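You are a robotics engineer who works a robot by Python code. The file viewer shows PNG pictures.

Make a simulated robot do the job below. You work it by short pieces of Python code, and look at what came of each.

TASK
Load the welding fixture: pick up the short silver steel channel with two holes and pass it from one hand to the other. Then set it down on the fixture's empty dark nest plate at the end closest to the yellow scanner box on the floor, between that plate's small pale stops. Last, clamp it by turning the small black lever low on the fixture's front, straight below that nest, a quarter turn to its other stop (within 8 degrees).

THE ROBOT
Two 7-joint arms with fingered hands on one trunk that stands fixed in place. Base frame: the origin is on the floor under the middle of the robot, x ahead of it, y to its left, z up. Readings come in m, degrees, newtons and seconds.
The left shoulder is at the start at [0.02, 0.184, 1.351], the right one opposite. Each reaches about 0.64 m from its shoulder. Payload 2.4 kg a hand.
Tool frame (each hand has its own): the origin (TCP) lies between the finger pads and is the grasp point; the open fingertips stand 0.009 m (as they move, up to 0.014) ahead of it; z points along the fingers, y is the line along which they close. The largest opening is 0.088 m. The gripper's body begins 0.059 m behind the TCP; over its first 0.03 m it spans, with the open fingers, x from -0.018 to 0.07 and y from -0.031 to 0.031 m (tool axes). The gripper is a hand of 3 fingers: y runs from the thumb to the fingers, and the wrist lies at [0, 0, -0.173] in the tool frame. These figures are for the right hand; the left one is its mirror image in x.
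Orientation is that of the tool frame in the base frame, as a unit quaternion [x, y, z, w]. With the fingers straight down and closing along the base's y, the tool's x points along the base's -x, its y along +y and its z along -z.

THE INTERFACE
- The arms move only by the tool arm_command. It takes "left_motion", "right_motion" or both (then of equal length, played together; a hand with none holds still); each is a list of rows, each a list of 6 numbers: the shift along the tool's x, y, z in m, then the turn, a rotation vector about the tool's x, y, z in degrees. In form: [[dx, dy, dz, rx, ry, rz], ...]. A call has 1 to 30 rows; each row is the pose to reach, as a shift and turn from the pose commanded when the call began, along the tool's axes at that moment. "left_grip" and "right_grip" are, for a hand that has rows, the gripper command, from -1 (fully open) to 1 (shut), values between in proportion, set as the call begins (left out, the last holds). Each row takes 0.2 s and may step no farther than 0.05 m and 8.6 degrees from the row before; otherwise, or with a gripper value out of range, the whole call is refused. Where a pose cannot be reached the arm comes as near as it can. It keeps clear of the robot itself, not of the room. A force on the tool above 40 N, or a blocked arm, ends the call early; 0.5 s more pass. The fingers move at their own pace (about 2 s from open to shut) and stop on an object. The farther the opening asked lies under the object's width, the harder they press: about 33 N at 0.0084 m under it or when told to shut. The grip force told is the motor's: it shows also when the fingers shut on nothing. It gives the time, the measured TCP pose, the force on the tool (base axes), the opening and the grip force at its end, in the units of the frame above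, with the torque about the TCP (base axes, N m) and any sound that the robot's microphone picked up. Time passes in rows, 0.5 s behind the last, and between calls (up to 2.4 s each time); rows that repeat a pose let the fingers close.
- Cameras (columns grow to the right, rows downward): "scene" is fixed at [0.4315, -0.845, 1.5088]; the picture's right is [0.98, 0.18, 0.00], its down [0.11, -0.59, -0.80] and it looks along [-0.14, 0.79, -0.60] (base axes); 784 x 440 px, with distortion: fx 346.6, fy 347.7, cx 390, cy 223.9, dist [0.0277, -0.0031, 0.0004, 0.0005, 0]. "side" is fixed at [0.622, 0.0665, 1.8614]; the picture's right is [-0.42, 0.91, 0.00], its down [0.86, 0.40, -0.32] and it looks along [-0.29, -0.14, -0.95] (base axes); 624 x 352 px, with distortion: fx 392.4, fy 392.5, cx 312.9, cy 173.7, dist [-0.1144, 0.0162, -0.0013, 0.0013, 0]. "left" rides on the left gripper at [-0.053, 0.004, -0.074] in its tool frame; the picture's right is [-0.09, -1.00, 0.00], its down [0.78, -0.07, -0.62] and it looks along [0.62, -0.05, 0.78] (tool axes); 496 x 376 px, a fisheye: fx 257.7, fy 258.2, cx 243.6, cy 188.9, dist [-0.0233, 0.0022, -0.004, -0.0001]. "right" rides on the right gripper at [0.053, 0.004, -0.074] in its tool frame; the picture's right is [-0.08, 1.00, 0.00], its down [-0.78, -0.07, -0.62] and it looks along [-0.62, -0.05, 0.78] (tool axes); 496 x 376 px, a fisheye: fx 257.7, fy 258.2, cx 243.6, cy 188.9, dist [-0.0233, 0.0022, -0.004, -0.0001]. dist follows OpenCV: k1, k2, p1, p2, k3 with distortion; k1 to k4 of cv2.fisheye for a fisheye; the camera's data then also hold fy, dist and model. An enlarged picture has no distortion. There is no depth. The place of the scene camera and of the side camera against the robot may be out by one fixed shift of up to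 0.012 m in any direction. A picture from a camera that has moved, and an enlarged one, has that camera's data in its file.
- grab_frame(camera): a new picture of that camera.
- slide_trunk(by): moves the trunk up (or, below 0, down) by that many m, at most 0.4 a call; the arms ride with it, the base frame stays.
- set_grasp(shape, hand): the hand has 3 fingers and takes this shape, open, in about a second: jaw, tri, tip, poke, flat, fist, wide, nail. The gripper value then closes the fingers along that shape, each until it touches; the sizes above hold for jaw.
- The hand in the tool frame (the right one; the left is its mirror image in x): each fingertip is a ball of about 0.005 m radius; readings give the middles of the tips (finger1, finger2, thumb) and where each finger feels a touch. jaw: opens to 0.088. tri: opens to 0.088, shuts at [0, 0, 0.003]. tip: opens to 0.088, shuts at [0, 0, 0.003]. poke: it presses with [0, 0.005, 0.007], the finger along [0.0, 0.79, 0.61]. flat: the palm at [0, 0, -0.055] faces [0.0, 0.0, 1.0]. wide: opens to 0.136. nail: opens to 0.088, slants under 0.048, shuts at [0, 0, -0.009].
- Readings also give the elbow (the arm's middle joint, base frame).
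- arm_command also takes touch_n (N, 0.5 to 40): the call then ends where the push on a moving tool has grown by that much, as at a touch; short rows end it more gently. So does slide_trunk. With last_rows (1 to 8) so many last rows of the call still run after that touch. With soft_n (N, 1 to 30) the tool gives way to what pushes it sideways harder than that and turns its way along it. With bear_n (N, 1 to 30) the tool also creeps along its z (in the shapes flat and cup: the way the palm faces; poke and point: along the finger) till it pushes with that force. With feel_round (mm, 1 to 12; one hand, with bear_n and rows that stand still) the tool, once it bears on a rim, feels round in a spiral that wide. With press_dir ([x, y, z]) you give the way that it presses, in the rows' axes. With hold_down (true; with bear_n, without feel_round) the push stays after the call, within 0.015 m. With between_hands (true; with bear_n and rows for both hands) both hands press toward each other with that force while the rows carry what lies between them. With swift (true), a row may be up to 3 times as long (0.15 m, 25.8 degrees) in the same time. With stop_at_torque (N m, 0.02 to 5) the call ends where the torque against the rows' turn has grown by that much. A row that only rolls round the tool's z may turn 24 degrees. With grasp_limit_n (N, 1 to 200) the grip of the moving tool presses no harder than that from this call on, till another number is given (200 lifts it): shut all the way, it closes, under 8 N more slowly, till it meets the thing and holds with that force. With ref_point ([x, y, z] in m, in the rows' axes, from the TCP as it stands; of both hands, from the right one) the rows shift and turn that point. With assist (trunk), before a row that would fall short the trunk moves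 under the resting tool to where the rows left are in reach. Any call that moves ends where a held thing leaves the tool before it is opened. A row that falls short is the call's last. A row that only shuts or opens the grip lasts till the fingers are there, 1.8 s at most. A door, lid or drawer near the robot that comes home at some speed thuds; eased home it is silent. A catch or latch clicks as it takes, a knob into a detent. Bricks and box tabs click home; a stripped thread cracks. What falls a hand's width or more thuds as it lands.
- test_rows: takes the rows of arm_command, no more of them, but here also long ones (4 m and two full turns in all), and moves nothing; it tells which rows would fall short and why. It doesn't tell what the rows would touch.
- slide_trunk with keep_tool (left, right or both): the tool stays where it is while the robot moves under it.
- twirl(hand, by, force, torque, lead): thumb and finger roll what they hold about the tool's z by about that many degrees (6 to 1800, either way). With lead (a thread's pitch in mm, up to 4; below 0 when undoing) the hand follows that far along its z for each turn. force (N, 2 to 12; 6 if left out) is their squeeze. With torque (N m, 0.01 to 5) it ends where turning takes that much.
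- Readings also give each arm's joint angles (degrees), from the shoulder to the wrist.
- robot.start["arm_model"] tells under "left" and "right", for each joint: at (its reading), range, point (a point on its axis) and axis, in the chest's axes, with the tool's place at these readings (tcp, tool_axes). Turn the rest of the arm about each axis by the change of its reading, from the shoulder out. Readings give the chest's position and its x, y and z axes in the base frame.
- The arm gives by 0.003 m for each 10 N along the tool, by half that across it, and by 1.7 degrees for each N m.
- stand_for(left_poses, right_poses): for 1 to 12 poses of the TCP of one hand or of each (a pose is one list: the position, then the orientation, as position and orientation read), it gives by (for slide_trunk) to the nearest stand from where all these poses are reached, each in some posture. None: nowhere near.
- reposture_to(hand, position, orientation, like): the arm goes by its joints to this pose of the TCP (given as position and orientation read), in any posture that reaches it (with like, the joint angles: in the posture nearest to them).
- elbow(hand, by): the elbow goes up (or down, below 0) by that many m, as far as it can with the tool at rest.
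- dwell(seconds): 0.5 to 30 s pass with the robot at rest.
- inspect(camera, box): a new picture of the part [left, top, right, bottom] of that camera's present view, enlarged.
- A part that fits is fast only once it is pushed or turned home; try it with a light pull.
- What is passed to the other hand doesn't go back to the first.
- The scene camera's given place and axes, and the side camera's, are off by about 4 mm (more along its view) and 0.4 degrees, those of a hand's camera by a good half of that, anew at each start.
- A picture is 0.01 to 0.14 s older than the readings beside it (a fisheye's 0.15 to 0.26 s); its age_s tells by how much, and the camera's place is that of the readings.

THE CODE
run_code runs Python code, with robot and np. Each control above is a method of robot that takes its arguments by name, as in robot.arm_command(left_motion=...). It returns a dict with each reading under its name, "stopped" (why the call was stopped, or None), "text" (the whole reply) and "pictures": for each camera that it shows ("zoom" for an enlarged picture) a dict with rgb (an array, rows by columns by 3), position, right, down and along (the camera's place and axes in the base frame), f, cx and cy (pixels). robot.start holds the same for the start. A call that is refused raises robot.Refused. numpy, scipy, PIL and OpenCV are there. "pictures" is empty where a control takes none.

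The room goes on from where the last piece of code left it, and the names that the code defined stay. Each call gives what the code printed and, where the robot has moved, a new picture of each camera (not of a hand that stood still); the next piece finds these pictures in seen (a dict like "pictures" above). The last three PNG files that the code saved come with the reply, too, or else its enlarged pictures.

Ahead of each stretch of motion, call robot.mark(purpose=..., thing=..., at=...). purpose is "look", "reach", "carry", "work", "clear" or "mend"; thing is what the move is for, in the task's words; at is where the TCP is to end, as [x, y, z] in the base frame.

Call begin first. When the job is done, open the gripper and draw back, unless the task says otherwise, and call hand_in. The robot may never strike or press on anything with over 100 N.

Request:
begin()

```text
The code runs in /workdir/runs/start0.
clock: 0.0
left_position: [0.3619, 0.309, 1.2803]
left_orientation: [-0.001, 1.0, 0.0, 0.0]
left_contact_force: [0.3, -0.2, 0.1]
left_moment: [0.01, 0.0, -0.02]
left_finger_gap: 0.088
left_grasp_force: 0.2
left_shape: jaw
left_fingertips: [[-0.0083, 0.049, 0.0028], [0.0083, 0.0491, 0.0028], [-0.0007, -0.0499, 0.0033]]
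left_joint angles: [142.7, 46.6, 30.6, 83.9, 125.2, 80.4, -74.0]
left_elbow: [0.1412, 0.3464, 1.4774]
right_position: [0.2233, -0.2367, 1.2153]
right_orientation: [-0.001, 1.0, 0.0, -0.001]
right_contact_force: [0.3, -0.6, 0.6]
right_moment: [0.0, 0.03, -0.03]
right_finger_gap: 0.0879
right_grasp_force: 0.2
right_shape: jaw
right_fingertips: [[0.008, 0.0493, 0.0038], [-0.0079, 0.0493, 0.0038], [-0.0004, -0.0499, 0.0033]]
right_joint angles: [168.0, 21.5, -5.8, 138.2, -38.3, -32.8, -67.1]
right_elbow: [0.0916, -0.2751, 1.5627]
trunk travel left (down, up): [-0.564, 0.266]
chest position: [0.0005, -0.0002, 1.3507]
chest axes: [[1.0, 0.0, -0.0002], [0.0, 1.0, 0.0], [0.0002, 0.0, 1.0]]
at 0 s; pictures: scene, right, left, side
```

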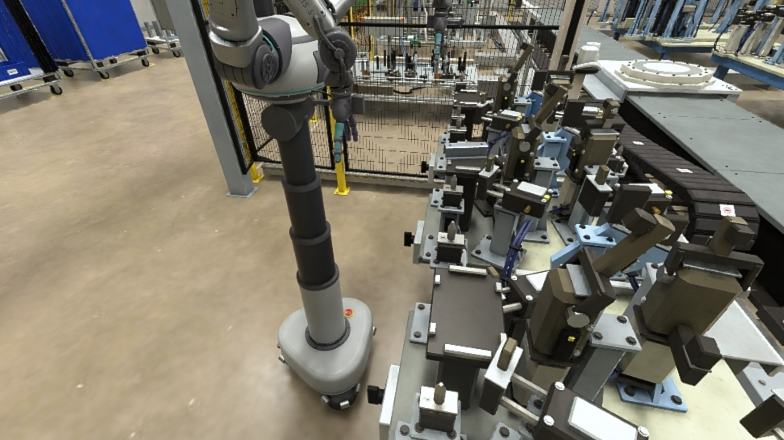

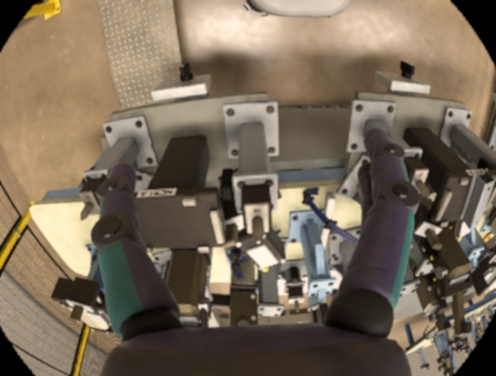

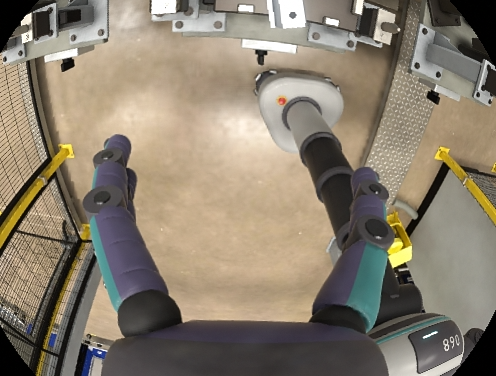

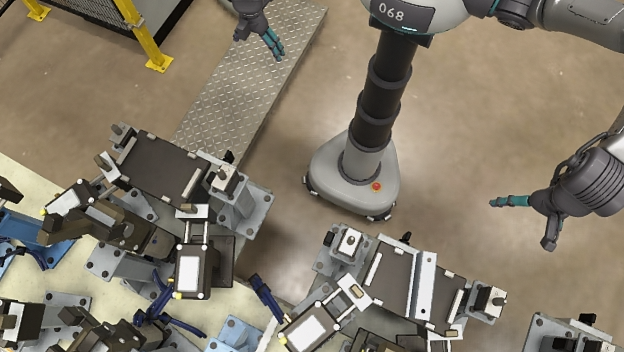

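```python
import numpy as np, cv2, json
from PIL import Image
S=robot.start
for k,v in S.items():
    if k not in('pictures','text'): print(k, v if k!='arm_model' else json.dumps(v,default=lambda o:np.array(o).tolist()))
for c,p in S['pictures'].items():
    print(c,{k:(v if k!='rgb' else v.shape) for k,v in p.items()})
    Image.fromarray(p['rgb']).resize((p['rgb'].shape[1]*2,p['rgb'].shape[0]*2),Image.LANCZOS).save(f'{c}0.png')
```

```text
stopped None
clock 0.0
left_position [0.3619, 0.309, 1.2803]
left_orientation [-0.001, 1.0, 0.0, 0.0]
left_contact_force [0.3, -0.2, 0.1]
left_moment [0.01, 0.0, -0.02]
left_finger_gap 0.088
left_grasp_force 0.2
left_shape jaw
left_fingertips [[-0.0083, 0.049, 0.0028], [0.0083, 0.0491, 0.0028], [-0.0007, -0.0499, 0.0033]]
left_joint angles [142.7, 46.6, 30.6, 83.9, 125.2, 80.4, -74.0]
left_elbow [0.1412, 0.3464, 1.4774]
right_position [0.2233, -0.2367, 1.2153]
right_orientation [-0.001, 1.0, 0.0, -0.001]
right_contact_force [0.3, -0.6, 0.6]
right_moment [0.0, 0.03, -0.03]
right_finger_gap 0.0879
right_grasp_force 0.2
right_shape jaw
right_fingertips [[0.008, 0.0493, 0.0038], [-0.0079, 0.0493, 0.0038], [-0.0004, -0.0499, 0.0033]]
right_joint angles [168.0, 21.5, -5.8, 138.2, -38.3, -32.8, -67.1]
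right_elbow [0.0916, -0.2751, 1.5627]
trunk travel left (down, up) [-0.564, 0.266]
chest position [0.0005, -0.0002, 1.3507]
chest axes [[1.0, 0.0, -0.0002], [0.0, 1.0, 0.0], [0.0002, 0.0, 1.0]]
arm_model {"left": {"at": [142.73, 46.55, 30.65, 83.88, 125.18, 80.37, -74.0], "range": [[-66.0, 170.0], [-23.0, 147.0], [-147.0, 147.0], [2.0, 144.0], [-164.0, 164.0], [-115.0, 115.0], [-172.0, 172.0]], "point": [[0.0197, 0.1231, 0.0002], [0.0197, 0.1843, 0.0002], [0.0496, 0.2364, 0.0395], [0.1431, 0.3487, 0.1252], [0.2184, 0.3495, 0.1284], [0.3607, 0.3087, 0.1033], [0.3608, 0.3088, 0.0483]], "axis": [[0.0, -1.0, 0.0], [-0.7959, 0.0, 0.6054], [-0.4163, -0.726, -0.5474], [0.0276, 0.5917, -0.8057], [-0.948, 0.2712, 0.1667], [0.2751, 0.9614, 0.0004], [-0.0007, -0.0002, 1.0]], "slides": [false, false, false, false, false, false, false], "tcp": [0.3608, 0.3088, -0.0697], "tool_axes": [[-1.0, -0.0006, -0.0007], [-0.0006, 1.0, 0.0002], [0.0007, 0.0002, -1.0]]}, "right": {"at": [168.0, 21.53, -5.76, 138.22, -38.33, -32.82, -67.06], "range": [[-66.0, 170.0], [-23.0, 147.0], [-147.0, 147.0], [2.0, 144.0], [-164.0, 164.0], [-115.0, 115.0], [-172.0, 172.0]], "point": [[0.0197, -0.1232, 0.0002], [0.0197, -0.1844, 0.0002], [0.0336, -0.2107, 0.0655], [0.0912, -0.2746, 0.2115], [0.1487, -0.2679, 0.1633], [0.2237, -0.2362, 0.0371], [0.2237, -0.2361, -0.0179]], "axis": [[0.0, -1.0, 0.0], [0.9782, 0.0, -0.2077], [0.1932, -0.367, 0.9099], [0.1741, 0.9255, 0.3364], [0.4992, 0.2115, -0.8403], [0.3899, -0.9208, -0.0001], [0.0002, 0.0002, -1.0]], "slides": [false, false, false, false, false, false, false], "tcp": [0.2237, -0.2361, -0.136], "tool_axes": [[-1.0, -0.0002, -0.0002], [-0.0002, 1.0, 0.0002], [0.0002, 0.0002, -1.0]]}}
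scene {'position': array([ 0.4315, -0.845 ,  1.5088]), 'right': array([0.9842, 0.1771, 0.    ]), 'down': array([ 0.1057, -0.5871, -0.8026]), 'along': array([-0.1422,  0.7899, -0.5965]), 'f': 346.6, 'cx': 390.0, 'cy': 223.9, 'fy': 347.7, 'dist': array([ 0.0277, -0.0031,  0.0004,  0.0005,  0.    ]), 'model': 'radial', 'age_s': 0.101, 'rgb': (440, 784, 3)}
right {'position': array([ 0.1726, -0.2329,  1.2874]), 'right': array([ 8.510e-02,  9.963e-01, -5.000e-04]), 'down': array([ 0.7809, -0.0664,  0.621 ]), 'along': array([ 0.6188, -0.0534, -0.7837]), 'f': 257.7, 'cx': 243.6, 'cy': 188.9, 'fy': 258.2, 'dist': array([-0.0233,  0.0022, -0.004 , -0.0001]), 'model': 'fisheye', 'age_s': 0.191, 'rgb': (376, 496, 3)}
left {'position': array([0.4151, 0.3124, 1.3549]), 'right': array([ 0.0868, -0.9963, -0.0011]), 'down': array([-0.7799, -0.0685,  0.6222]), 'along': array([-0.6199, -0.0532, -0.7828]), 'f': 257.7, 'cx': 243.6, 'cy': 188.9, 'fy': 258.2, 'dist': array([-0.0233,  0.0022, -0.004 , -0.0001]), 'model': 'fisheye', 'age_s': 0.16, 'rgb': (376, 496, 3)}
side {'position': array([0.622 , 0.0665, 1.8614]), 'right': array([-0.425 ,  0.9052,  0.    ]), 'down': array([ 0.8578,  0.4028, -0.3192]), 'along': array([-0.2889, -0.1357, -0.9477]), 'f': 392.4, 'cx': 312.9, 'cy': 173.7, 'fy': 392.5, 'dist': array([-0.1144,  0.0162, -0.0013,  0.0013,  0.    ]), 'model': 'radial', 'age_s': 0.058, 'rgb': (352, 624, 3)}
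at 0 s; pictures: right0.png, left0.png, side0.png
```

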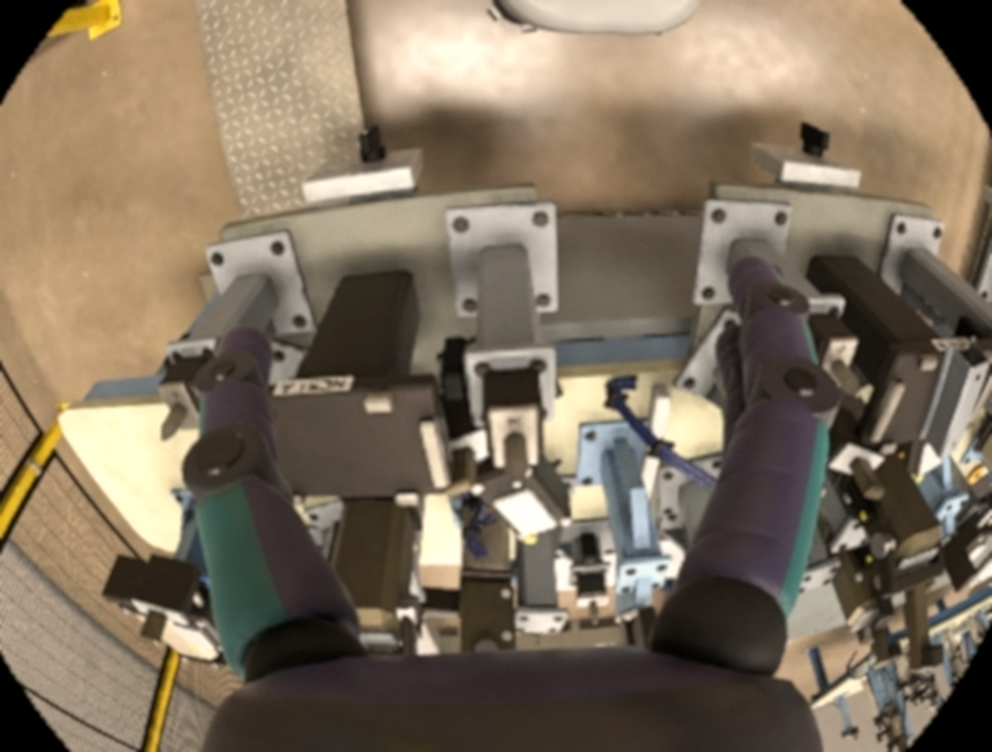

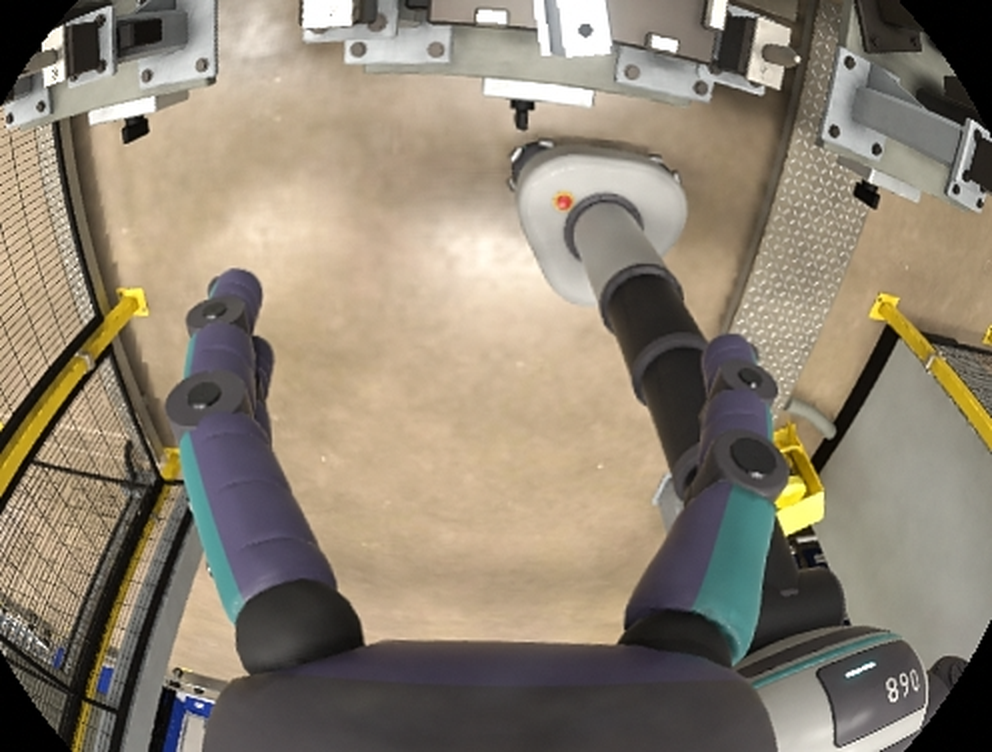

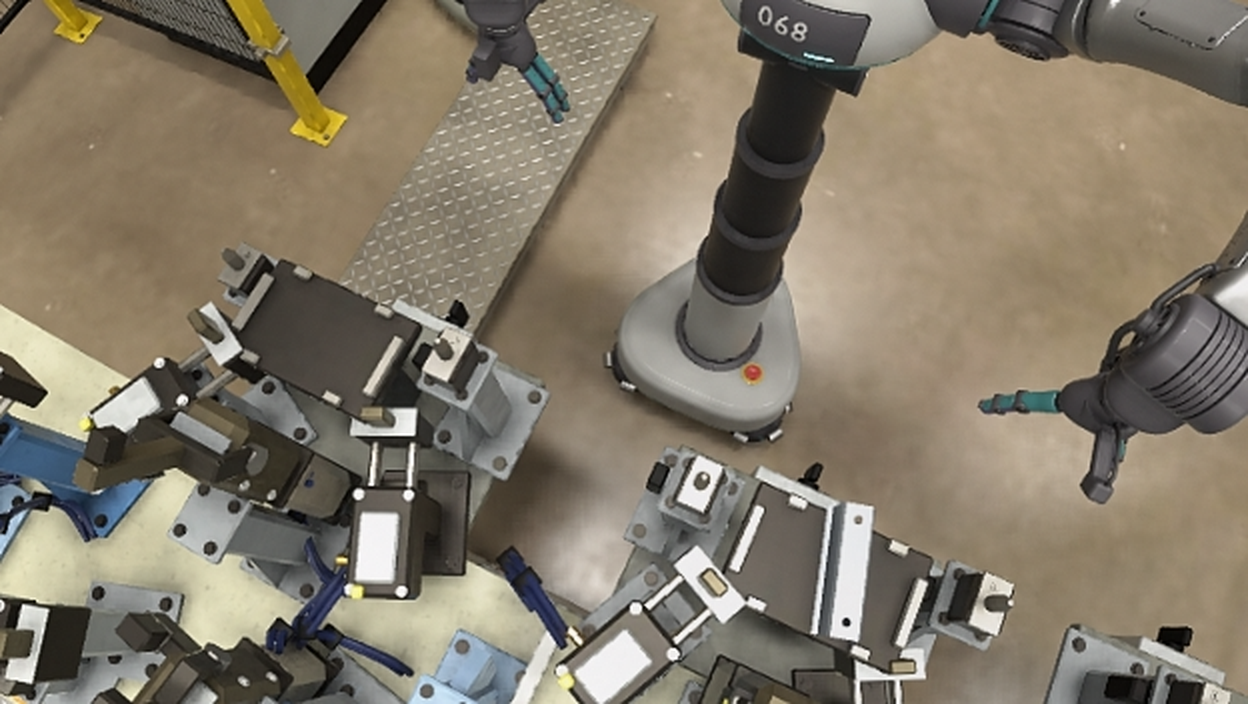

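```python
def insp(cam,box,name):
    r=robot.inspect(camera=cam,box=box)
    p=r['pictures']['zoom']
    Image.fromarray(p['rgb']).save(name+'.png')
    print(name,p['rgb'].shape,{k:v for k,v in p.items() if k!='rgb'})
    return p
zs1=insp('side',[355,225,485,345],'zs1')
zs2=insp('side',[100,110,250,230],'zs2')
zc1=insp('scene',[360,250,540,420],'zc1')
```

```text
zs1 (350, 624, 3) {'position': array([0.622 , 0.0665, 1.8614]), 'right': array([-0.425 ,  0.9052,  0.    ]), 'down': array([ 0.8578,  0.4028, -0.3192]), 'along': array([-0.2889, -0.1357, -0.9477]), 'f': 1072.7, 'cx': 8.2, 'cy': -140.9, 'age_s': 0.058}
zs2 (350, 624, 3) {'position': array([0.622 , 0.0665, 1.8614]), 'right': array([-0.425 ,  0.9052,  0.    ]), 'down': array([ 0.8578,  0.4028, -0.3192]), 'along': array([-0.2889, -0.1357, -0.9477]), 'f': 1101.0, 'cx': 711.6, 'cy': 185.3, 'age_s': 0.058}
zc1 (443, 784, 3) {'position': array([ 0.4315, -0.845 ,  1.5088]), 'right': array([0.9842, 0.1771, 0.    ]), 'down': array([ 0.1057, -0.5871, -0.8026]), 'along': array([-0.1422,  0.7899, -0.5965]), 'f': 915.3, 'cx': 234.7, 'cy': -68.3, 'age_s': 0.101}
at 0 s; pictures: zs1.png, zs2.png, zc1.png
```

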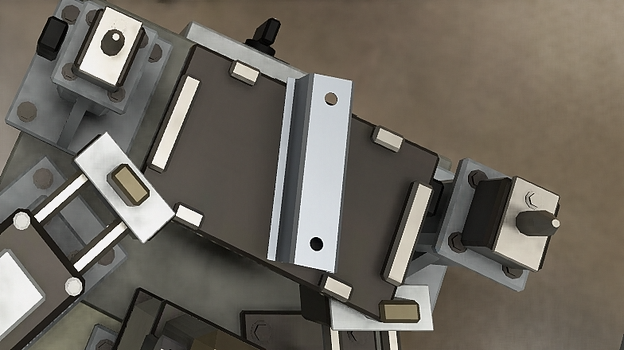

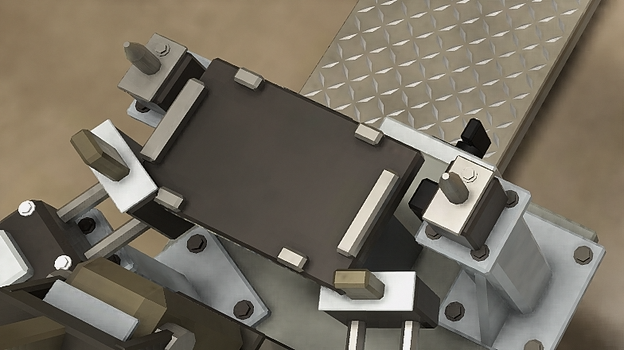

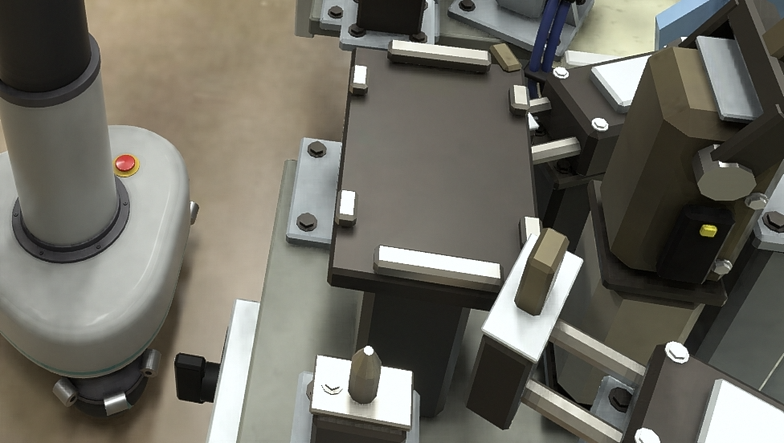

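```python
zs3=insp('side',[400,245,450,330],'zs3')
zc2=insp('scene',[425,125,515,175],'zc2')
zc3=insp('scene',[395,60,555,250],'zc3')
```

```text
zs3 (350, 624, 3) {'position': array([0.622 , 0.0665, 1.8614]), 'right': array([-0.425 ,  0.9052,  0.    ]), 'down': array([ 0.8578,  0.4028, -0.3192]), 'along': array([-0.2889, -0.1357, -0.9477]), 'f': 1531.7, 'cx': -136.0, 'cy': -281.3, 'age_s': 0.058}
zc2 (443, 784, 3) {'position': array([ 0.4315, -0.845 ,  1.5088]), 'right': array([0.9842, 0.1771, 0.    ]), 'down': array([ 0.1057, -0.5871, -0.8026]), 'along': array([-0.1422,  0.7899, -0.5965]), 'f': 3034.9, 'cx': -305.8, 'cy': 865.1, 'age_s': 0.101}
zc3 (443, 784, 3) {'position': array([ 0.4315, -0.845 ,  1.5088]), 'right': array([0.9842, 0.1771, 0.    ]), 'down': array([ 0.1057, -0.5871, -0.8026]), 'along': array([-0.1422,  0.7899, -0.5965]), 'f': 815.3, 'cx': 193.4, 'cy': 382.2, 'age_s': 0.101}
at 0 s; pictures: zs3.png, zc2.png, zc3.png
```

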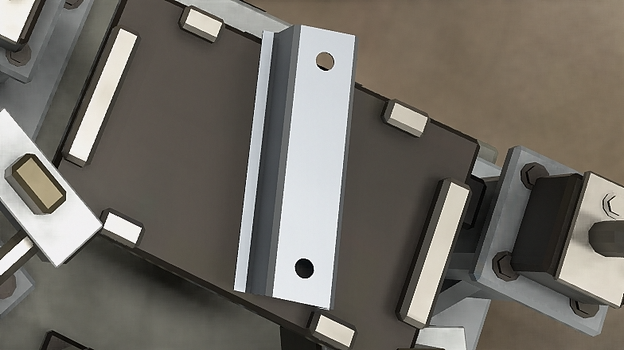

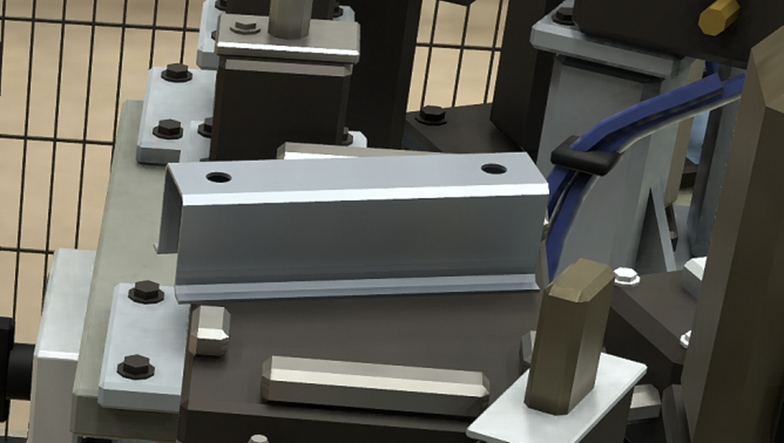

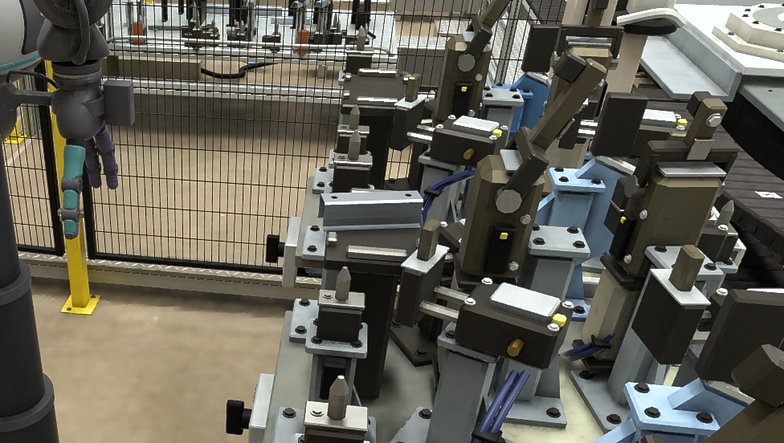

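```python
from scipy.spatial.transform import Rotation as Rot
def ray(p,u,v):
    f=p['f']; fy=p.get('fy',f)
    if 'dist' in p and p.get('model'):
        K=np.array([[f,0,p['cx']],[0,fy,p['cy']],[0,0,1.]])
        pt=np.array([[[u,v]]],float)
        if p['model']=='fisheye':
            x,y=cv2.fisheye.undistortPoints(pt,K,np.array(p['dist'],float))[0,0]
        else:
            x,y=cv2.undistortPoints(pt,K,np.array(p['dist'],float))[0,0]
    else:
        x=(u-p['cx'])/f; y=(v-p['cy'])/fy
    d=np.array(p['right'])*x+np.array(p['down'])*y+np.array(p['along'])
    return np.array(p['position'],float),d/np.linalg.norm(d)
def tri(*obs):
    A=np.zeros((3,3));b=np.zeros(3);rs=[]
    for p,u,v in obs:
        o,d=ray(p,u,v);M=np.eye(3)-np.outer(d,d);A+=M;b+=M@o;rs.append((o,M))
    X=np.linalg.solve(A,b)
    return X,[np.linalg.norm(M@(X-o)) for o,M in rs]
def onz(p,u,v,z):
    o,d=ray(p,u,v);return o+d*(z-o[2])/d[2]
def proj(p,X):
    X=np.atleast_2d(X)-np.array(p['position'])
    c=np.stack([X@np.array(p['right']),X@np.array(p['down']),X@np.array(p['along'])],1)
    f=p['f']; fy=p.get('fy',f)
    K=np.array([[f,0,p['cx']],[0,fy,p['cy']],[0,0,1.]])
    if 'dist' in p and p.get('model'):
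        if p['model']=='fisheye':
            return cv2.fisheye.projectPoints(c[None].astype(float),np.zeros(3),np.zeros(3),K,np.array(p['dist'],float))[0].reshape(-1,2)
        return cv2.projectPoints(c.astype(float),np.zeros(3),np.zeros(3),K,np.array(p['dist'],float))[0].reshape(-1,2)
    return np.stack([f*c[:,0]/c[:,2]+p['cx'],fy*c[:,1]/c[:,2]+p['cy']],1)
np.set_printoptions(precision=4,suppress=True,linewidth=160)
def T(n,*o):
    X,e=tri(*o);print(n,X,np.array(e));return X
h1=T('hole near',(zs3,325,61),(zc2,218.5,177))
h2=T('hole far',(zs3,304,268),(zc2,494,169))
T('top near -y',(zs3,301,26),(zc2,183,194))
T('top near +y',(zs3,355,36),(zc2,168,163))
T('top far -y',(zs3,274,296),(zc2,544,182))
T('top far +y',(zs3,329,309),(zc2,528,153))
T('flange near -y',(zs3,264,31),(zc2,179,301))
T('flange far -y',(zs3,234,291),(zc2,539,289))
print('target nest')
T('corner near -y',(zs2,215,58),(zc1,329,268))
T('corner near +y',(zs2,420,152),(zc1,353,49))
T('long stop -y near',(zs2,197,81),(zc1,379,254))
T('long stop -y far',(zs2,148,156),(zc1,499,270))
T('long stop +y near',(zs2,389,171),(zc1,392,46))
T('long stop +y far',(zs2,344,250),(zc1,489,57))
T('small near -y',(zs2,248,76),(zc1,347,202))
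T('small near +y',(zs2,368,131),(zc1,359,73))
T('small far +y',(zs2,291,257),(zc1,520,92))
```

```text
hole near [0.4373 0.2513 1.0318] [0.0014 0.0014]
hole far [0.5401 0.2765 1.0323] [0.0013 0.0013]
top near -y [0.4251 0.2335 1.0317] [0.0017 0.0017]
top near +y [0.4179 0.2615 1.0315] [0.0015 0.0015]
top far -y [0.5587 0.2674 1.0324] [0.0017 0.0017]
top far +y [0.5533 0.2947 1.0321] [0.0011 0.0011]
flange near -y [0.4276 0.2235 0.993 ] [0.0015 0.0015]
flange far -y [0.5626 0.2566 0.9938] [0.0016 0.0016]
target nest
corner near -y [ 0.432  -0.4995  0.9883] [0.0017 0.0017]
corner near +y [ 0.4319 -0.2948  0.9867] [0.0015 0.0015]
long stop -y near [ 0.4609 -0.4927  1.0018] [0.0004 0.0004]
long stop -y far [ 0.535  -0.4912  1.0022] [0.0008 0.0008]
long stop +y near [ 0.4615 -0.3029  1.003 ] [0.0009 0.0009]
long stop +y far [ 0.536  -0.3015  1.0028] [0.0002 0.0002]
small near -y [ 0.4381 -0.4564  1.0011] [0.0007 0.0007]
small near +y [ 0.438  -0.3371  1.0026] [0.001 0.001]
small far +y [ 0.5582 -0.3365  1.0036] [0.0012 0.0012]
at 0 s; pictures: none, as the robot has not moved
```

```python
zc4=insp('scene',[355,370,425,425],'zc4')
zs4=insp('side',[200,135,260,175],'zs4')
zr1=insp('right',[140,45,230,115],'zr1')
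```

```text
zc4 (443, 784, 3) {'position': array([ 0.4315, -0.845 ,  1.5088]), 'right': array([0.9842, 0.1771, 0.    ]), 'down': array([ 0.1057, -0.5871, -0.8026]), 'along': array([-0.1422,  0.7899, -0.5965]), 'f': 2859.8, 'cx': 392.2, 'cy': -1194.9, 'age_s': 0.101}
zs4 (350, 624, 3) {'position': array([0.622 , 0.0665, 1.8614]), 'right': array([-0.425 ,  0.9052,  0.    ]), 'down': array([ 0.8578,  0.4028, -0.3192]), 'along': array([-0.2889, -0.1357, -0.9477]), 'f': 3400.2, 'cx': 1036.5, 'cy': 338.2, 'age_s': 0.058}
zr1 (496, 496, 3) {'position': array([ 0.1726, -0.2329,  1.2874]), 'right': array([ 0.0851,  0.9963, -0.0005]), 'down': array([ 0.7809, -0.0664,  0.621 ]), 'along': array([ 0.6188, -0.0534, -0.7837]), 'f': 1145.5, 'cx': 558.4, 'cy': 804.3, 'age_s': 0.191}
at 0 s; pictures: zc4.png, zs4.png, zr1.png
```

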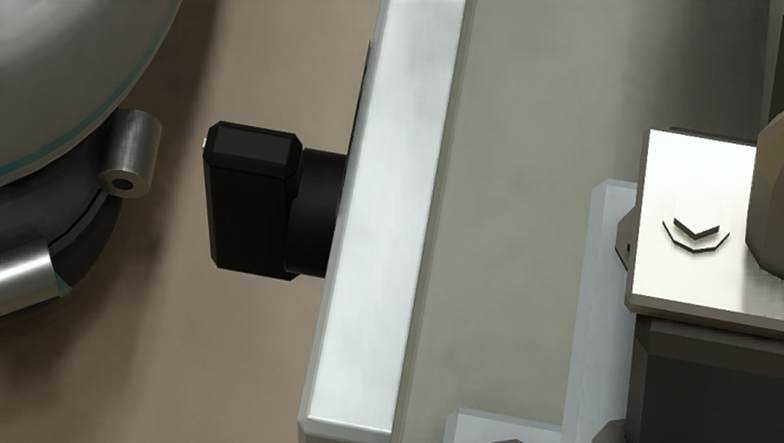

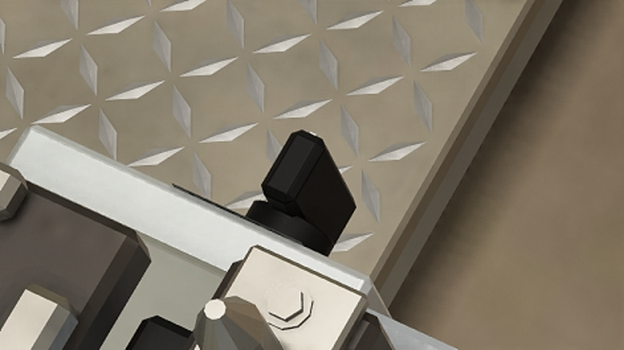

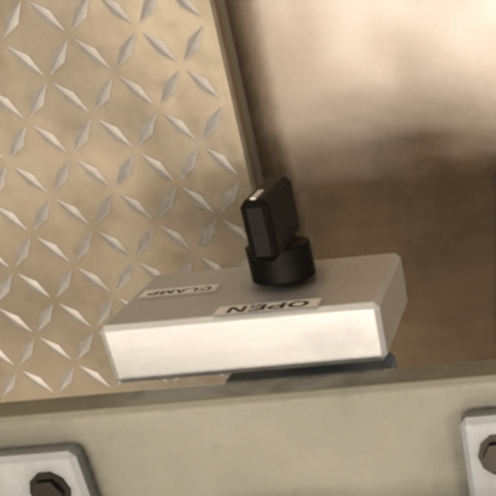

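```python
T('white mark',(zc4,204,143),(zs4,313,133),(zr1,257,194))
T('top face ctr',(zc4,252,140),(zs4,293,165),(zr1,259,230))
T('top face ctr(2)',(zc4,252,140),(zs4,293,165))
T('panel corner -y top',(zc4,310,417),(zs4,30,127),(zr1,107,333))
T('panel +y top',(zs4,368,283),(zr1,373,310))
zr2=insp('right',[160,70,205,105],'zr2')
zr3=insp('right',[110,160,240,270],'zr3')
zl1=insp('left',[350,190,440,290],'zl1')
```

```text
white mark [ 0.2866 -0.3965  0.6348] [0.0052 0.0056 0.0083]
top face ctr [ 0.3024 -0.3964  0.6403] [0.0054 0.0055 0.0088]
top face ctr(2) [ 0.3079 -0.3952  0.6469] [0.0016 0.0016]
panel corner -y top [ 0.3388 -0.4837  0.6642] [0.0052 0.0049 0.0077]
panel +y top [ 0.3378 -0.3479  0.6402] [0.0005 0.0005]
zr2 (496, 496, 3) {'position': array([ 0.1726, -0.2329,  1.2874]), 'right': array([ 0.0851,  0.9963, -0.0005]), 'down': array([ 0.7809, -0.0664,  0.621 ]), 'along': array([ 0.6188, -0.0534, -0.7837]), 'f': 1850.3, 'cx': 732.8, 'cy': 1045.2, 'age_s': 0.191}
zr3 (496, 496, 3) {'position': array([ 0.1726, -0.2329,  1.2874]), 'right': array([ 0.0851,  0.9963, -0.0005]), 'down': array([ 0.7809, -0.0664,  0.621 ]), 'along': array([ 0.6188, -0.0534, -0.7837]), 'f': 847.0, 'cx': 507.6, 'cy': 146.8, 'age_s': 0.191}
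zl1 (496, 496, 3) {'position': array([0.4151, 0.3124, 1.3549]), 'right': array([ 0.0868, -0.9963, -0.0011]), 'down': array([-0.7799, -0.0685,  0.6222]), 'along': array([-0.6199, -0.0532, -0.7828]), 'f': 799.8, 'cx': -352.3, 'cy': 28.1, 'age_s': 0.16}
at 0 s; pictures: zr2.png, zr3.png, zl1.png
```

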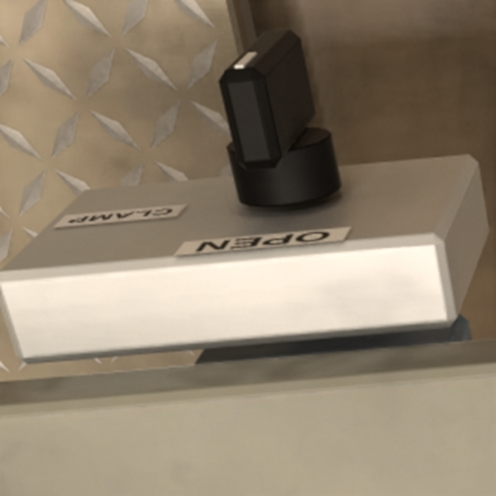

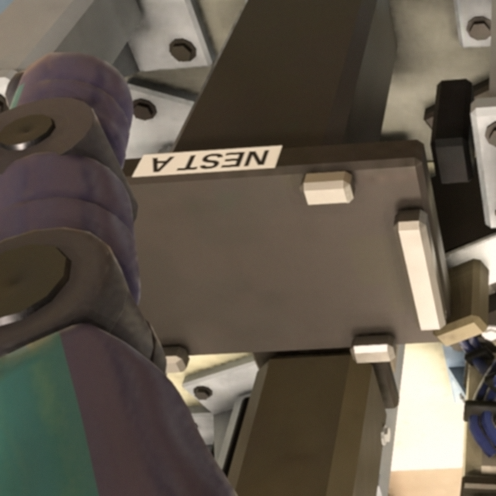

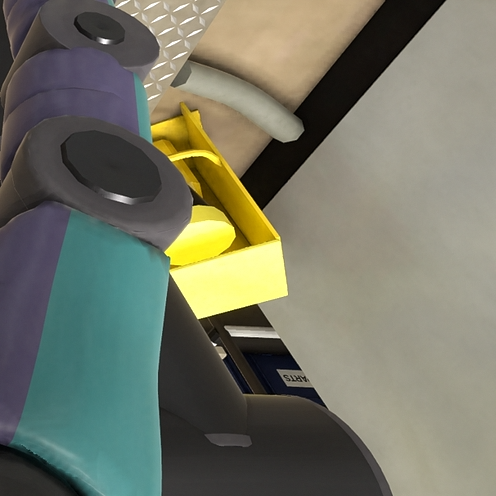

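```python
P=S['pictures']
print('scanner',onz(zl1,200,235,0.15),onz(zl1,200,235,0.0))
# right camera vs fixed cameras on nest A
for n,X,uv in [('small near +y',[0.438,-0.3371,1.0026],(327,192)),('small far +y',[0.5582,-0.3365,1.0036],(374,354)),('long +y near',[0.4615,-0.3029,1.003],(411,222)),('long +y far',[0.536,-0.3015,1.0028],(432,329))]:
    print(n,proj(zr3,X),uv,onz(zr3,*uv,X[2]))
zl2=insp('left',[200,0,380,70],'zl2')
zr4=insp('right',[420,150,496,260],'zr4')
zl3=insp('left',[250,0,330,45],'zl3')
```

```text
scanner [-1.059  -1.1563  0.15  ] [-1.2425 -1.3391  0.    ]
small near +y [[332.8373 227.2106]] (327, 192) [ 0.4164 -0.3351  1.0026]
small far +y [[380.0473 385.991 ]] (374, 354) [ 0.5304 -0.3348  1.0036]
long +y near [[413.5522 258.8665]] (411, 222) [ 0.4374 -0.3004  1.003 ]
long +y far [[437.6784 356.1181]] (432, 329) [ 0.5137 -0.3015  1.0028]
zl2 (496, 496, 3) {'position': array([0.4151, 0.3124, 1.3549]), 'right': array([ 0.0868, -0.9963, -0.0011]), 'down': array([-0.7799, -0.0685,  0.6222]), 'along': array([-0.6199, -0.0532, -0.7828]), 'f': 502.2, 'cx': 107.5, 'cy': 642.8, 'age_s': 0.16}
zr4 (496, 496, 3) {'position': array([ 0.1726, -0.2329,  1.2874]), 'right': array([ 0.0851,  0.9963, -0.0005]), 'down': array([ 0.7809, -0.0664,  0.621 ]), 'along': array([ 0.6188, -0.0534, -0.7837]), 'f': 592.8, 'cx': -492.5, 'cy': 181.9, 'age_s': 0.191}
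zl3 (496, 496, 3) {'position': array([0.4151, 0.3124, 1.3549]), 'right': array([ 0.0868, -0.9963, -0.0011]), 'down': array([-0.7799, -0.0685,  0.6222]), 'along': array([-0.6199, -0.0532, -0.7828]), 'f': 1190.8, 'cx': -33.3, 'cy': 1199.6, 'age_s': 0.16}
at 0 s; pictures: zl2.png, zr4.png, zl3.png
```

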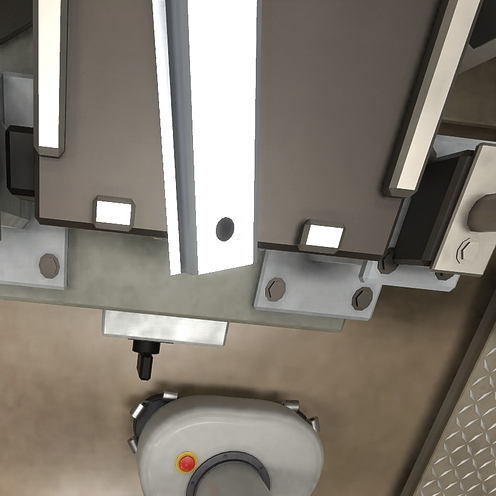

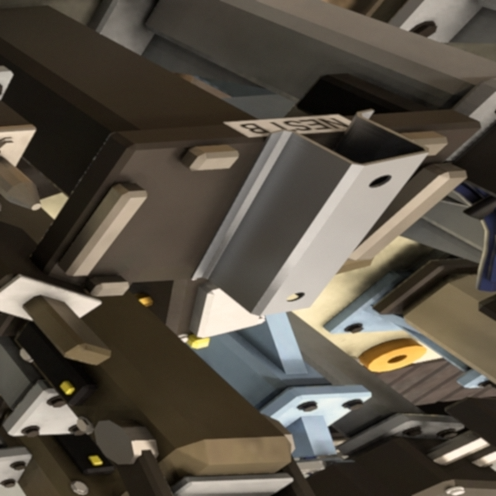

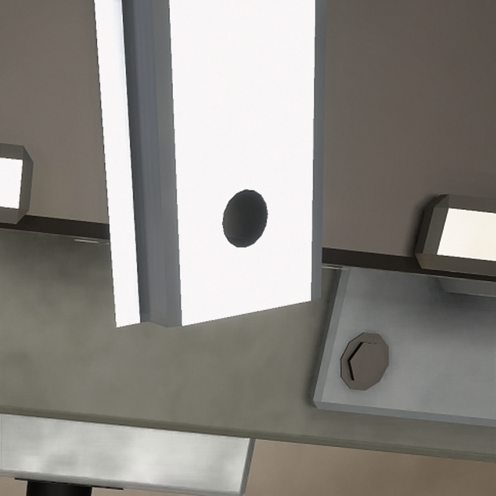

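```python
print('hole near L',onz(zl3,245,218,1.0318),onz(zl3,245,218,1.02))
T('hole near L+R',(zl3,245,218),(zr4,380,181))
T('top near -y L+R',(zl3,311,301),(zr4,357,163))
T('top near +y L+R',(zl3,182,325),(zr4,426,152))
T('hole near fixed',(zs3,325,61),(zc2,218.5,177))
T('small B near -y L+R',(zl2,322,236),(zr4,213,159))
T('small B near -y fixed',(zs3,203,22),(zc2,211,321))
T('long B near -y L+R',(zl2,404,189),(zr4,131,197))
T('long B near -y fixed',(zs3,128,31),(zc2,273,365))
```

```text
hole near L [0.4259 0.2552 1.0318] [0.4263 0.2531 1.02  ]
hole near L+R [0.427  0.2524 1.0178] [0.0007 0.0007]
top near -y L+R [0.4142 0.2335 1.0151] [0.0009 0.0009]
top near +y L+R [0.4074 0.2622 1.0172] [0.0009 0.0009]
hole near fixed [0.4373 0.2513 1.0318] [0.0014 0.0014]
small B near -y L+R [0.4296 0.1908 0.9857] [0.0005 0.0005]
small B near -y fixed [0.4398 0.1893 1.0025] [0.0011 0.0011]
long B near -y L+R [0.4538 0.1536 0.9884] [0.0019 0.0019]
long B near -y fixed [0.4628 0.1532 1.0051] [0.0009 0.0009]
at 0 s; pictures: none, as the robot has not moved
```

```python
def pose(r,h):
    return np.array(r[h+'_position'],float),Rot.from_quat(r[h+'_orientation'])
def tips(r,h):
    p,R=pose(r,h);return p+R.apply(np.array(r[h+'_fingertips']))
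from PIL import ImageDraw
def overlay(p,pts,name,lines=(),scale=1,col=(255,0,0)):
    im=Image.fromarray(p['rgb'])
    if scale!=1: im=im.resize((im.width*scale,im.height*scale),Image.LANCZOS)
    d=ImageDraw.Draw(im)
    if len(pts):
        for u,v in proj(p,np.array(pts)):
            u=(u+.5)*scale-.5;v=(v+.5)*scale-.5
            d.ellipse([u-2,v-2,u+2,v+2],outline=col)
    for a,b in lines:
        q=(proj(p,np.linspace(a,b,12))+.5)*scale-.5
        d.line([tuple(x) for x in q],fill=col,width=1)
    im.save(name+'.png')
zs5=insp('side',[480,180,580,260],'zs5')
zs6=insp('side',[220,15,300,70],'zs6')
zc5=insp('scene',[315,110,385,170],'zc5')
overlay(zs5,tips(S,'left'),'zs5');overlay(zs6,tips(S,'right'),'zs6');overlay(zc5,tips(S,'right'),'zc5')
print(proj(zs5,tips(S,'left')),proj(zs6,tips(S,'right')),proj(zc5,tips(S,'right')))
```

```text
zs5 (350, 624, 3) {'position': array([0.622 , 0.0665, 1.8614]), 'right': array([-0.425 ,  0.9052,  0.    ]), 'down': array([ 0.8578,  0.4028, -0.3192]), 'along': array([-0.2889, -0.1357, -0.9477]), 'f': 1607.2, 'cx': -617.8, 'cy': -26.8, 'age_s': 0.058}
zs6 (350, 624, 3) {'position': array([0.622 , 0.0665, 1.8614]), 'right': array([-0.425 ,  0.9052,  0.    ]), 'down': array([ 0.8578,  0.4028, -0.3192]), 'along': array([-0.2889, -0.1357, -0.9477]), 'f': 2361.5, 'cx': 638.1, 'cy': 978.8, 'age_s': 0.058}
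zc5 (443, 784, 3) {'position': array([ 0.4315, -0.845 ,  1.5088]), 'right': array([0.9842, 0.1771, 0.    ]), 'down': array([ 0.1057, -0.5871, -0.8026]), 'along': array([-0.1422,  0.7899, -0.5965]), 'f': 2578.1, 'cx': 689.0, 'cy': 842.5, 'age_s': 0.101}
[[398.5559 213.5652]
 [409.6677 172.9924]
 [141.0991  84.3967]] [[462.9514 229.0495]
 [441.0863 266.8297]
 [181.8535 139.8874]] [[347.2784 238.896 ]
 [401.878  243.0493]
 [268.9134 398.3419]]
at 0 s; pictures: zs5.png, zs6.png, zc5.png
```

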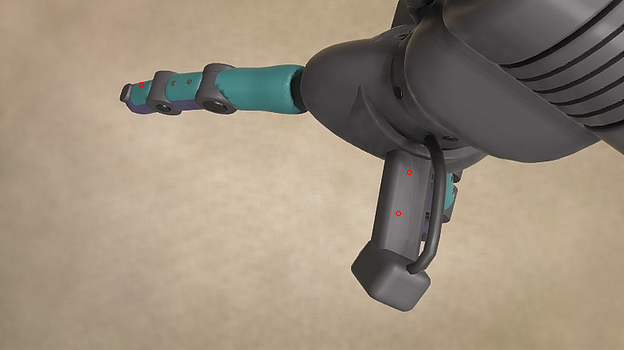

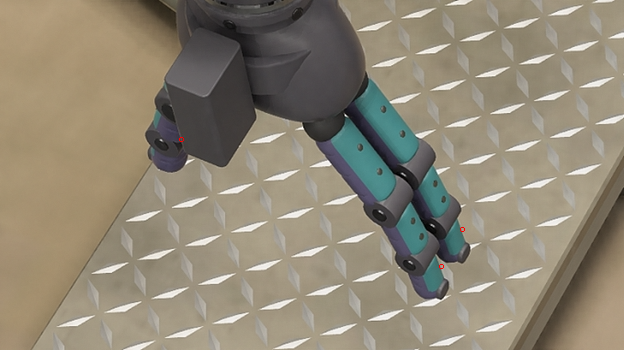

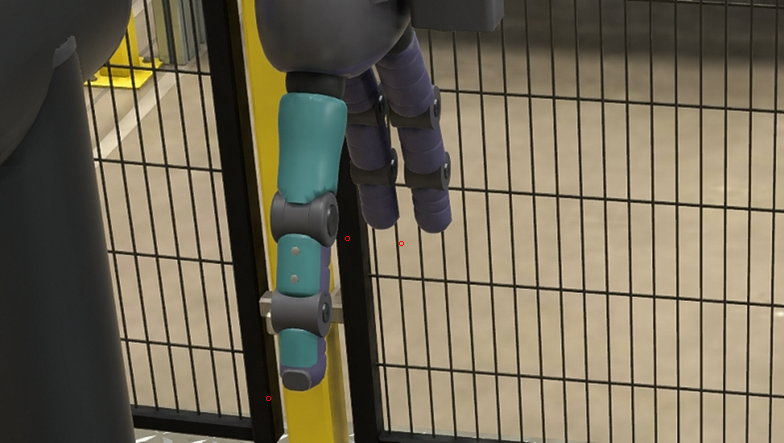

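```python
from scipy.optimize import least_squares
def corr(p,c):
    # c: 6-vector (dpos in base, rotvec in base)
    q=dict(p);R=Rot.from_rotvec(c[3:])
    q['position']=np.array(p['position'])+c[:3]
    for k in('right','down','along'): q[k]=R.apply(np.array(p[k]))
    return q
cam={}
for p in (zs1,zs2,zs3,zs4,zs5,zs6): cam[id(p)]=0
for p in (zc1,zc2,zc3,zc4,zc5): cam[id(p)]=1
for p in (zl1,zl2,zl3): cam[id(p)]=2
for p in (zr1,zr2,zr3,zr4): cam[id(p)]=3
OBS={
'h1':[(zs3,325,61),(zc2,218.5,177),(zl3,245,218),(zr4,380,181)],
'h2':[(zs3,304,268),(zc2,494,169),(zr4,295,297)],
'tn-':[(zs3,301,26),(zc2,183,194),(zl3,311,301),(zr4,357,163)],
'tn+':[(zs3,355,36),(zc2,168,163),(zl3,182,325),(zr4,426,152)],
'tf-':[(zs3,274,296),(zc2,544,182)],
'tf+':[(zs3,329,309),(zc2,528,153)],
'fn-':[(zs3,264,31),(zc2,179,301)],
'ff-':[(zs3,234,291),(zc2,539,289),(zr4,193,279)],
'sBn-':[(zl2,322,236),(zr4,213,159),(zs3,203,22),(zc2,211,321)],
'sBn+':[(zl2,113,213),(zs3,408,119)],
'lBn-':[(zl2,404,189),(zr4,131,197),(zs3,128,31),(zc2,273,365)],
'lA-n':[(zs2,197,81),(zc1,379,254)],
'lA-f':[(zs2,148,156),(zc1,499,270)],
'lA+n':[(zs2,389,171),(zc1,392,46),(zr3,411,222)],
'lA+f':[(zs2,344,250),(zc1,489,57),(zr3,432,329)],
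'sAn-':[(zs2,248,76),(zc1,347,202)],
'sAn+':[(zs2,368,131),(zc1,359,73),(zr3,327,196)],
'sAf+':[(zs2,291,257),(zc1,520,92),(zr3,374,354)],
'cAn-':[(zs2,215,58),(zc1,329,268)],
'cAn+':[(zs2,420,152),(zc1,353,49)],
'mark':[(zc4,204,143),(zs4,313,133),(zr1,257,194),(zr2,245,61)],
'ltop':[(zc4,252,140),(zs4,293,165),(zr1,259,230),(zr2,252,121)],
'pan-':[(zc4,310,417),(zs4,30,127),(zr1,107,333)],
}
tl,tr=tips(S,'left'),tips(S,'right')
KN=[(zc5,379,212,tr[0]),(zc5,432,217,tr[1]),(zc5,301,372,tr[2]),(zs6,455,251,tr[0]),(zs6,431,287,tr[1]),(zs6,168,158,tr[2]),(zs5,134,98,tl[2])]
names=list(OBS)
X0=np.array([tri(*OBS[n])[0] for n in names])
def res(x):
    sh=x[:3];C=x[3:27].reshape(4,6).copy();X=x[27:].reshape(-1,3)
    r=list(sh/0.008)
    for i in range(4):
        s=1 if i<2 else .55
        r+=list(C[i,:3]/(0.003*s))+list(C[i,3:]/(np.radians(.3)*s))
    C[:2,:3]+=sh
    def e(p,u,v,Xp,sig):
        o,d=ray(corr(p,C[cam[id(p)]]),u,v);w=Xp-o
        return list((w-d*(w@d))/sig)
    for n,Xp in zip(names,X):
        for p,u,v in OBS[n]: r+=e(p,u,v,Xp,0.0008)
    for p,u,v,Xp in KN: r+=e(p,u,v,Xp,0.0015)
    return np.array(r)
sol=least_squares(res,np.r_[np.zeros(27),X0.ravel()],loss='soft_l1',x_scale=0.001)
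x=sol.x;C=x[3:27].reshape(4,6).copy();C[:2,:3]+=x[:3]
print(x[:3]);print(C[:,:3],np.degrees(C[:,3:]),sol.cost)
PT=dict(zip(names,x[27:].reshape(-1,3)))
for n in names: print(n,PT[n],np.array([np.linalg.norm(proj(corr(p,C[cam[id(p)]]),PT[n])[0]-[u,v]) for p,u,v in OBS[n]]).round(1))
```

```text
[-0.0065 -0.0014 -0.0042]
[[-0.0063 -0.     -0.0041]
 [-0.0074 -0.003  -0.0048]
 [ 0.0007 -0.0001  0.0017]
 [-0.0005 -0.0001  0.0035]] [[-0.0067  0.2421  0.0326]
 [-0.2337  0.1818 -0.0059]
 [-0.0617 -0.0517 -0.032 ]
 [-0.0155 -0.0206  0.0569]] 25.74800915472226
h1 [0.4271 0.2525 1.0207] [0.2 1.2 0.9 1.3]
h2 [0.5306 0.2781 1.0207] [0.2 1.6 1.1]
tn- [0.4145 0.2343 1.0195] [1.  2.5 1.7 3.5]
tn+ [0.4075 0.2625 1.0203] [0.7 0.5 0.9 0.1]
tf- [0.5493 0.269  1.02  ] [0.8 1. ]
tf+ [0.5439 0.2966 1.0196] [0.5 0.8]
fn- [0.4171 0.2245 0.9813] [0.2 0.4]
ff- [0.5532 0.258  0.9821] [0.7 2.1 1.6]
sBn- [0.4295 0.1908 0.9898] [1.3 1.1 1.5 2.1]
sBn+ [0.43   0.3107 0.9907] [1.2 1. ]
lBn- [0.4531 0.154  0.9928] [2.5 3.9 2.  1.5]
lA-n [ 0.4511 -0.4963  0.9936] [0.5 0.7]
lA-f [ 0.5257 -0.4947  0.9936] [0.  0.1]
lA+n [ 0.4513 -0.3047  0.9926] [1.8 0.8 2.7]
lA+f [ 0.527  -0.3042  0.9942] [1.5 1.  1.4]
sAn- [ 0.4282 -0.4598  0.9928] [0.3 0.4]
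sAn+ [ 0.4283 -0.3399  0.9942] [0.2 0.5 0.9]
sAf+ [ 0.5486 -0.3395  0.9936] [0.8 0.9 1.5]
cAn- [ 0.4221 -0.503   0.9801] [0.9 1.3]
cAn+ [ 0.4218 -0.2976  0.9777] [0.5 0.5]
mark [ 0.2798 -0.3997  0.6304] [0.9 1.8 1.4 0.6]
ltop [ 0.2958 -0.3997  0.6367] [1.2 3.2 2.5 1.2]
pan- [ 0.3323 -0.487   0.6612] [1.2 1.6 0.8]
at 0 s; pictures: none, as the robot has not moved
```

```python
CC={'side':C[0],'scene':C[1],'left':C[2],'right':C[3]}
def zoom(camn,box,name):
    r=robot.inspect(camera=camn,box=box)
    p=r['pictures']['zoom'];Image.fromarray(p['rgb']).save(name+'.png')
    return corr(p,CC[camn])
a1=zoom('scene',[420,205,530,300],'a1')
a2=zoom('side',[160,150,270,230],'a2')
a3=zoom('scene',[300,60,400,170],'a3')
```

```text
at 0 s; pictures: a1.png, a2.png, a3.png
```

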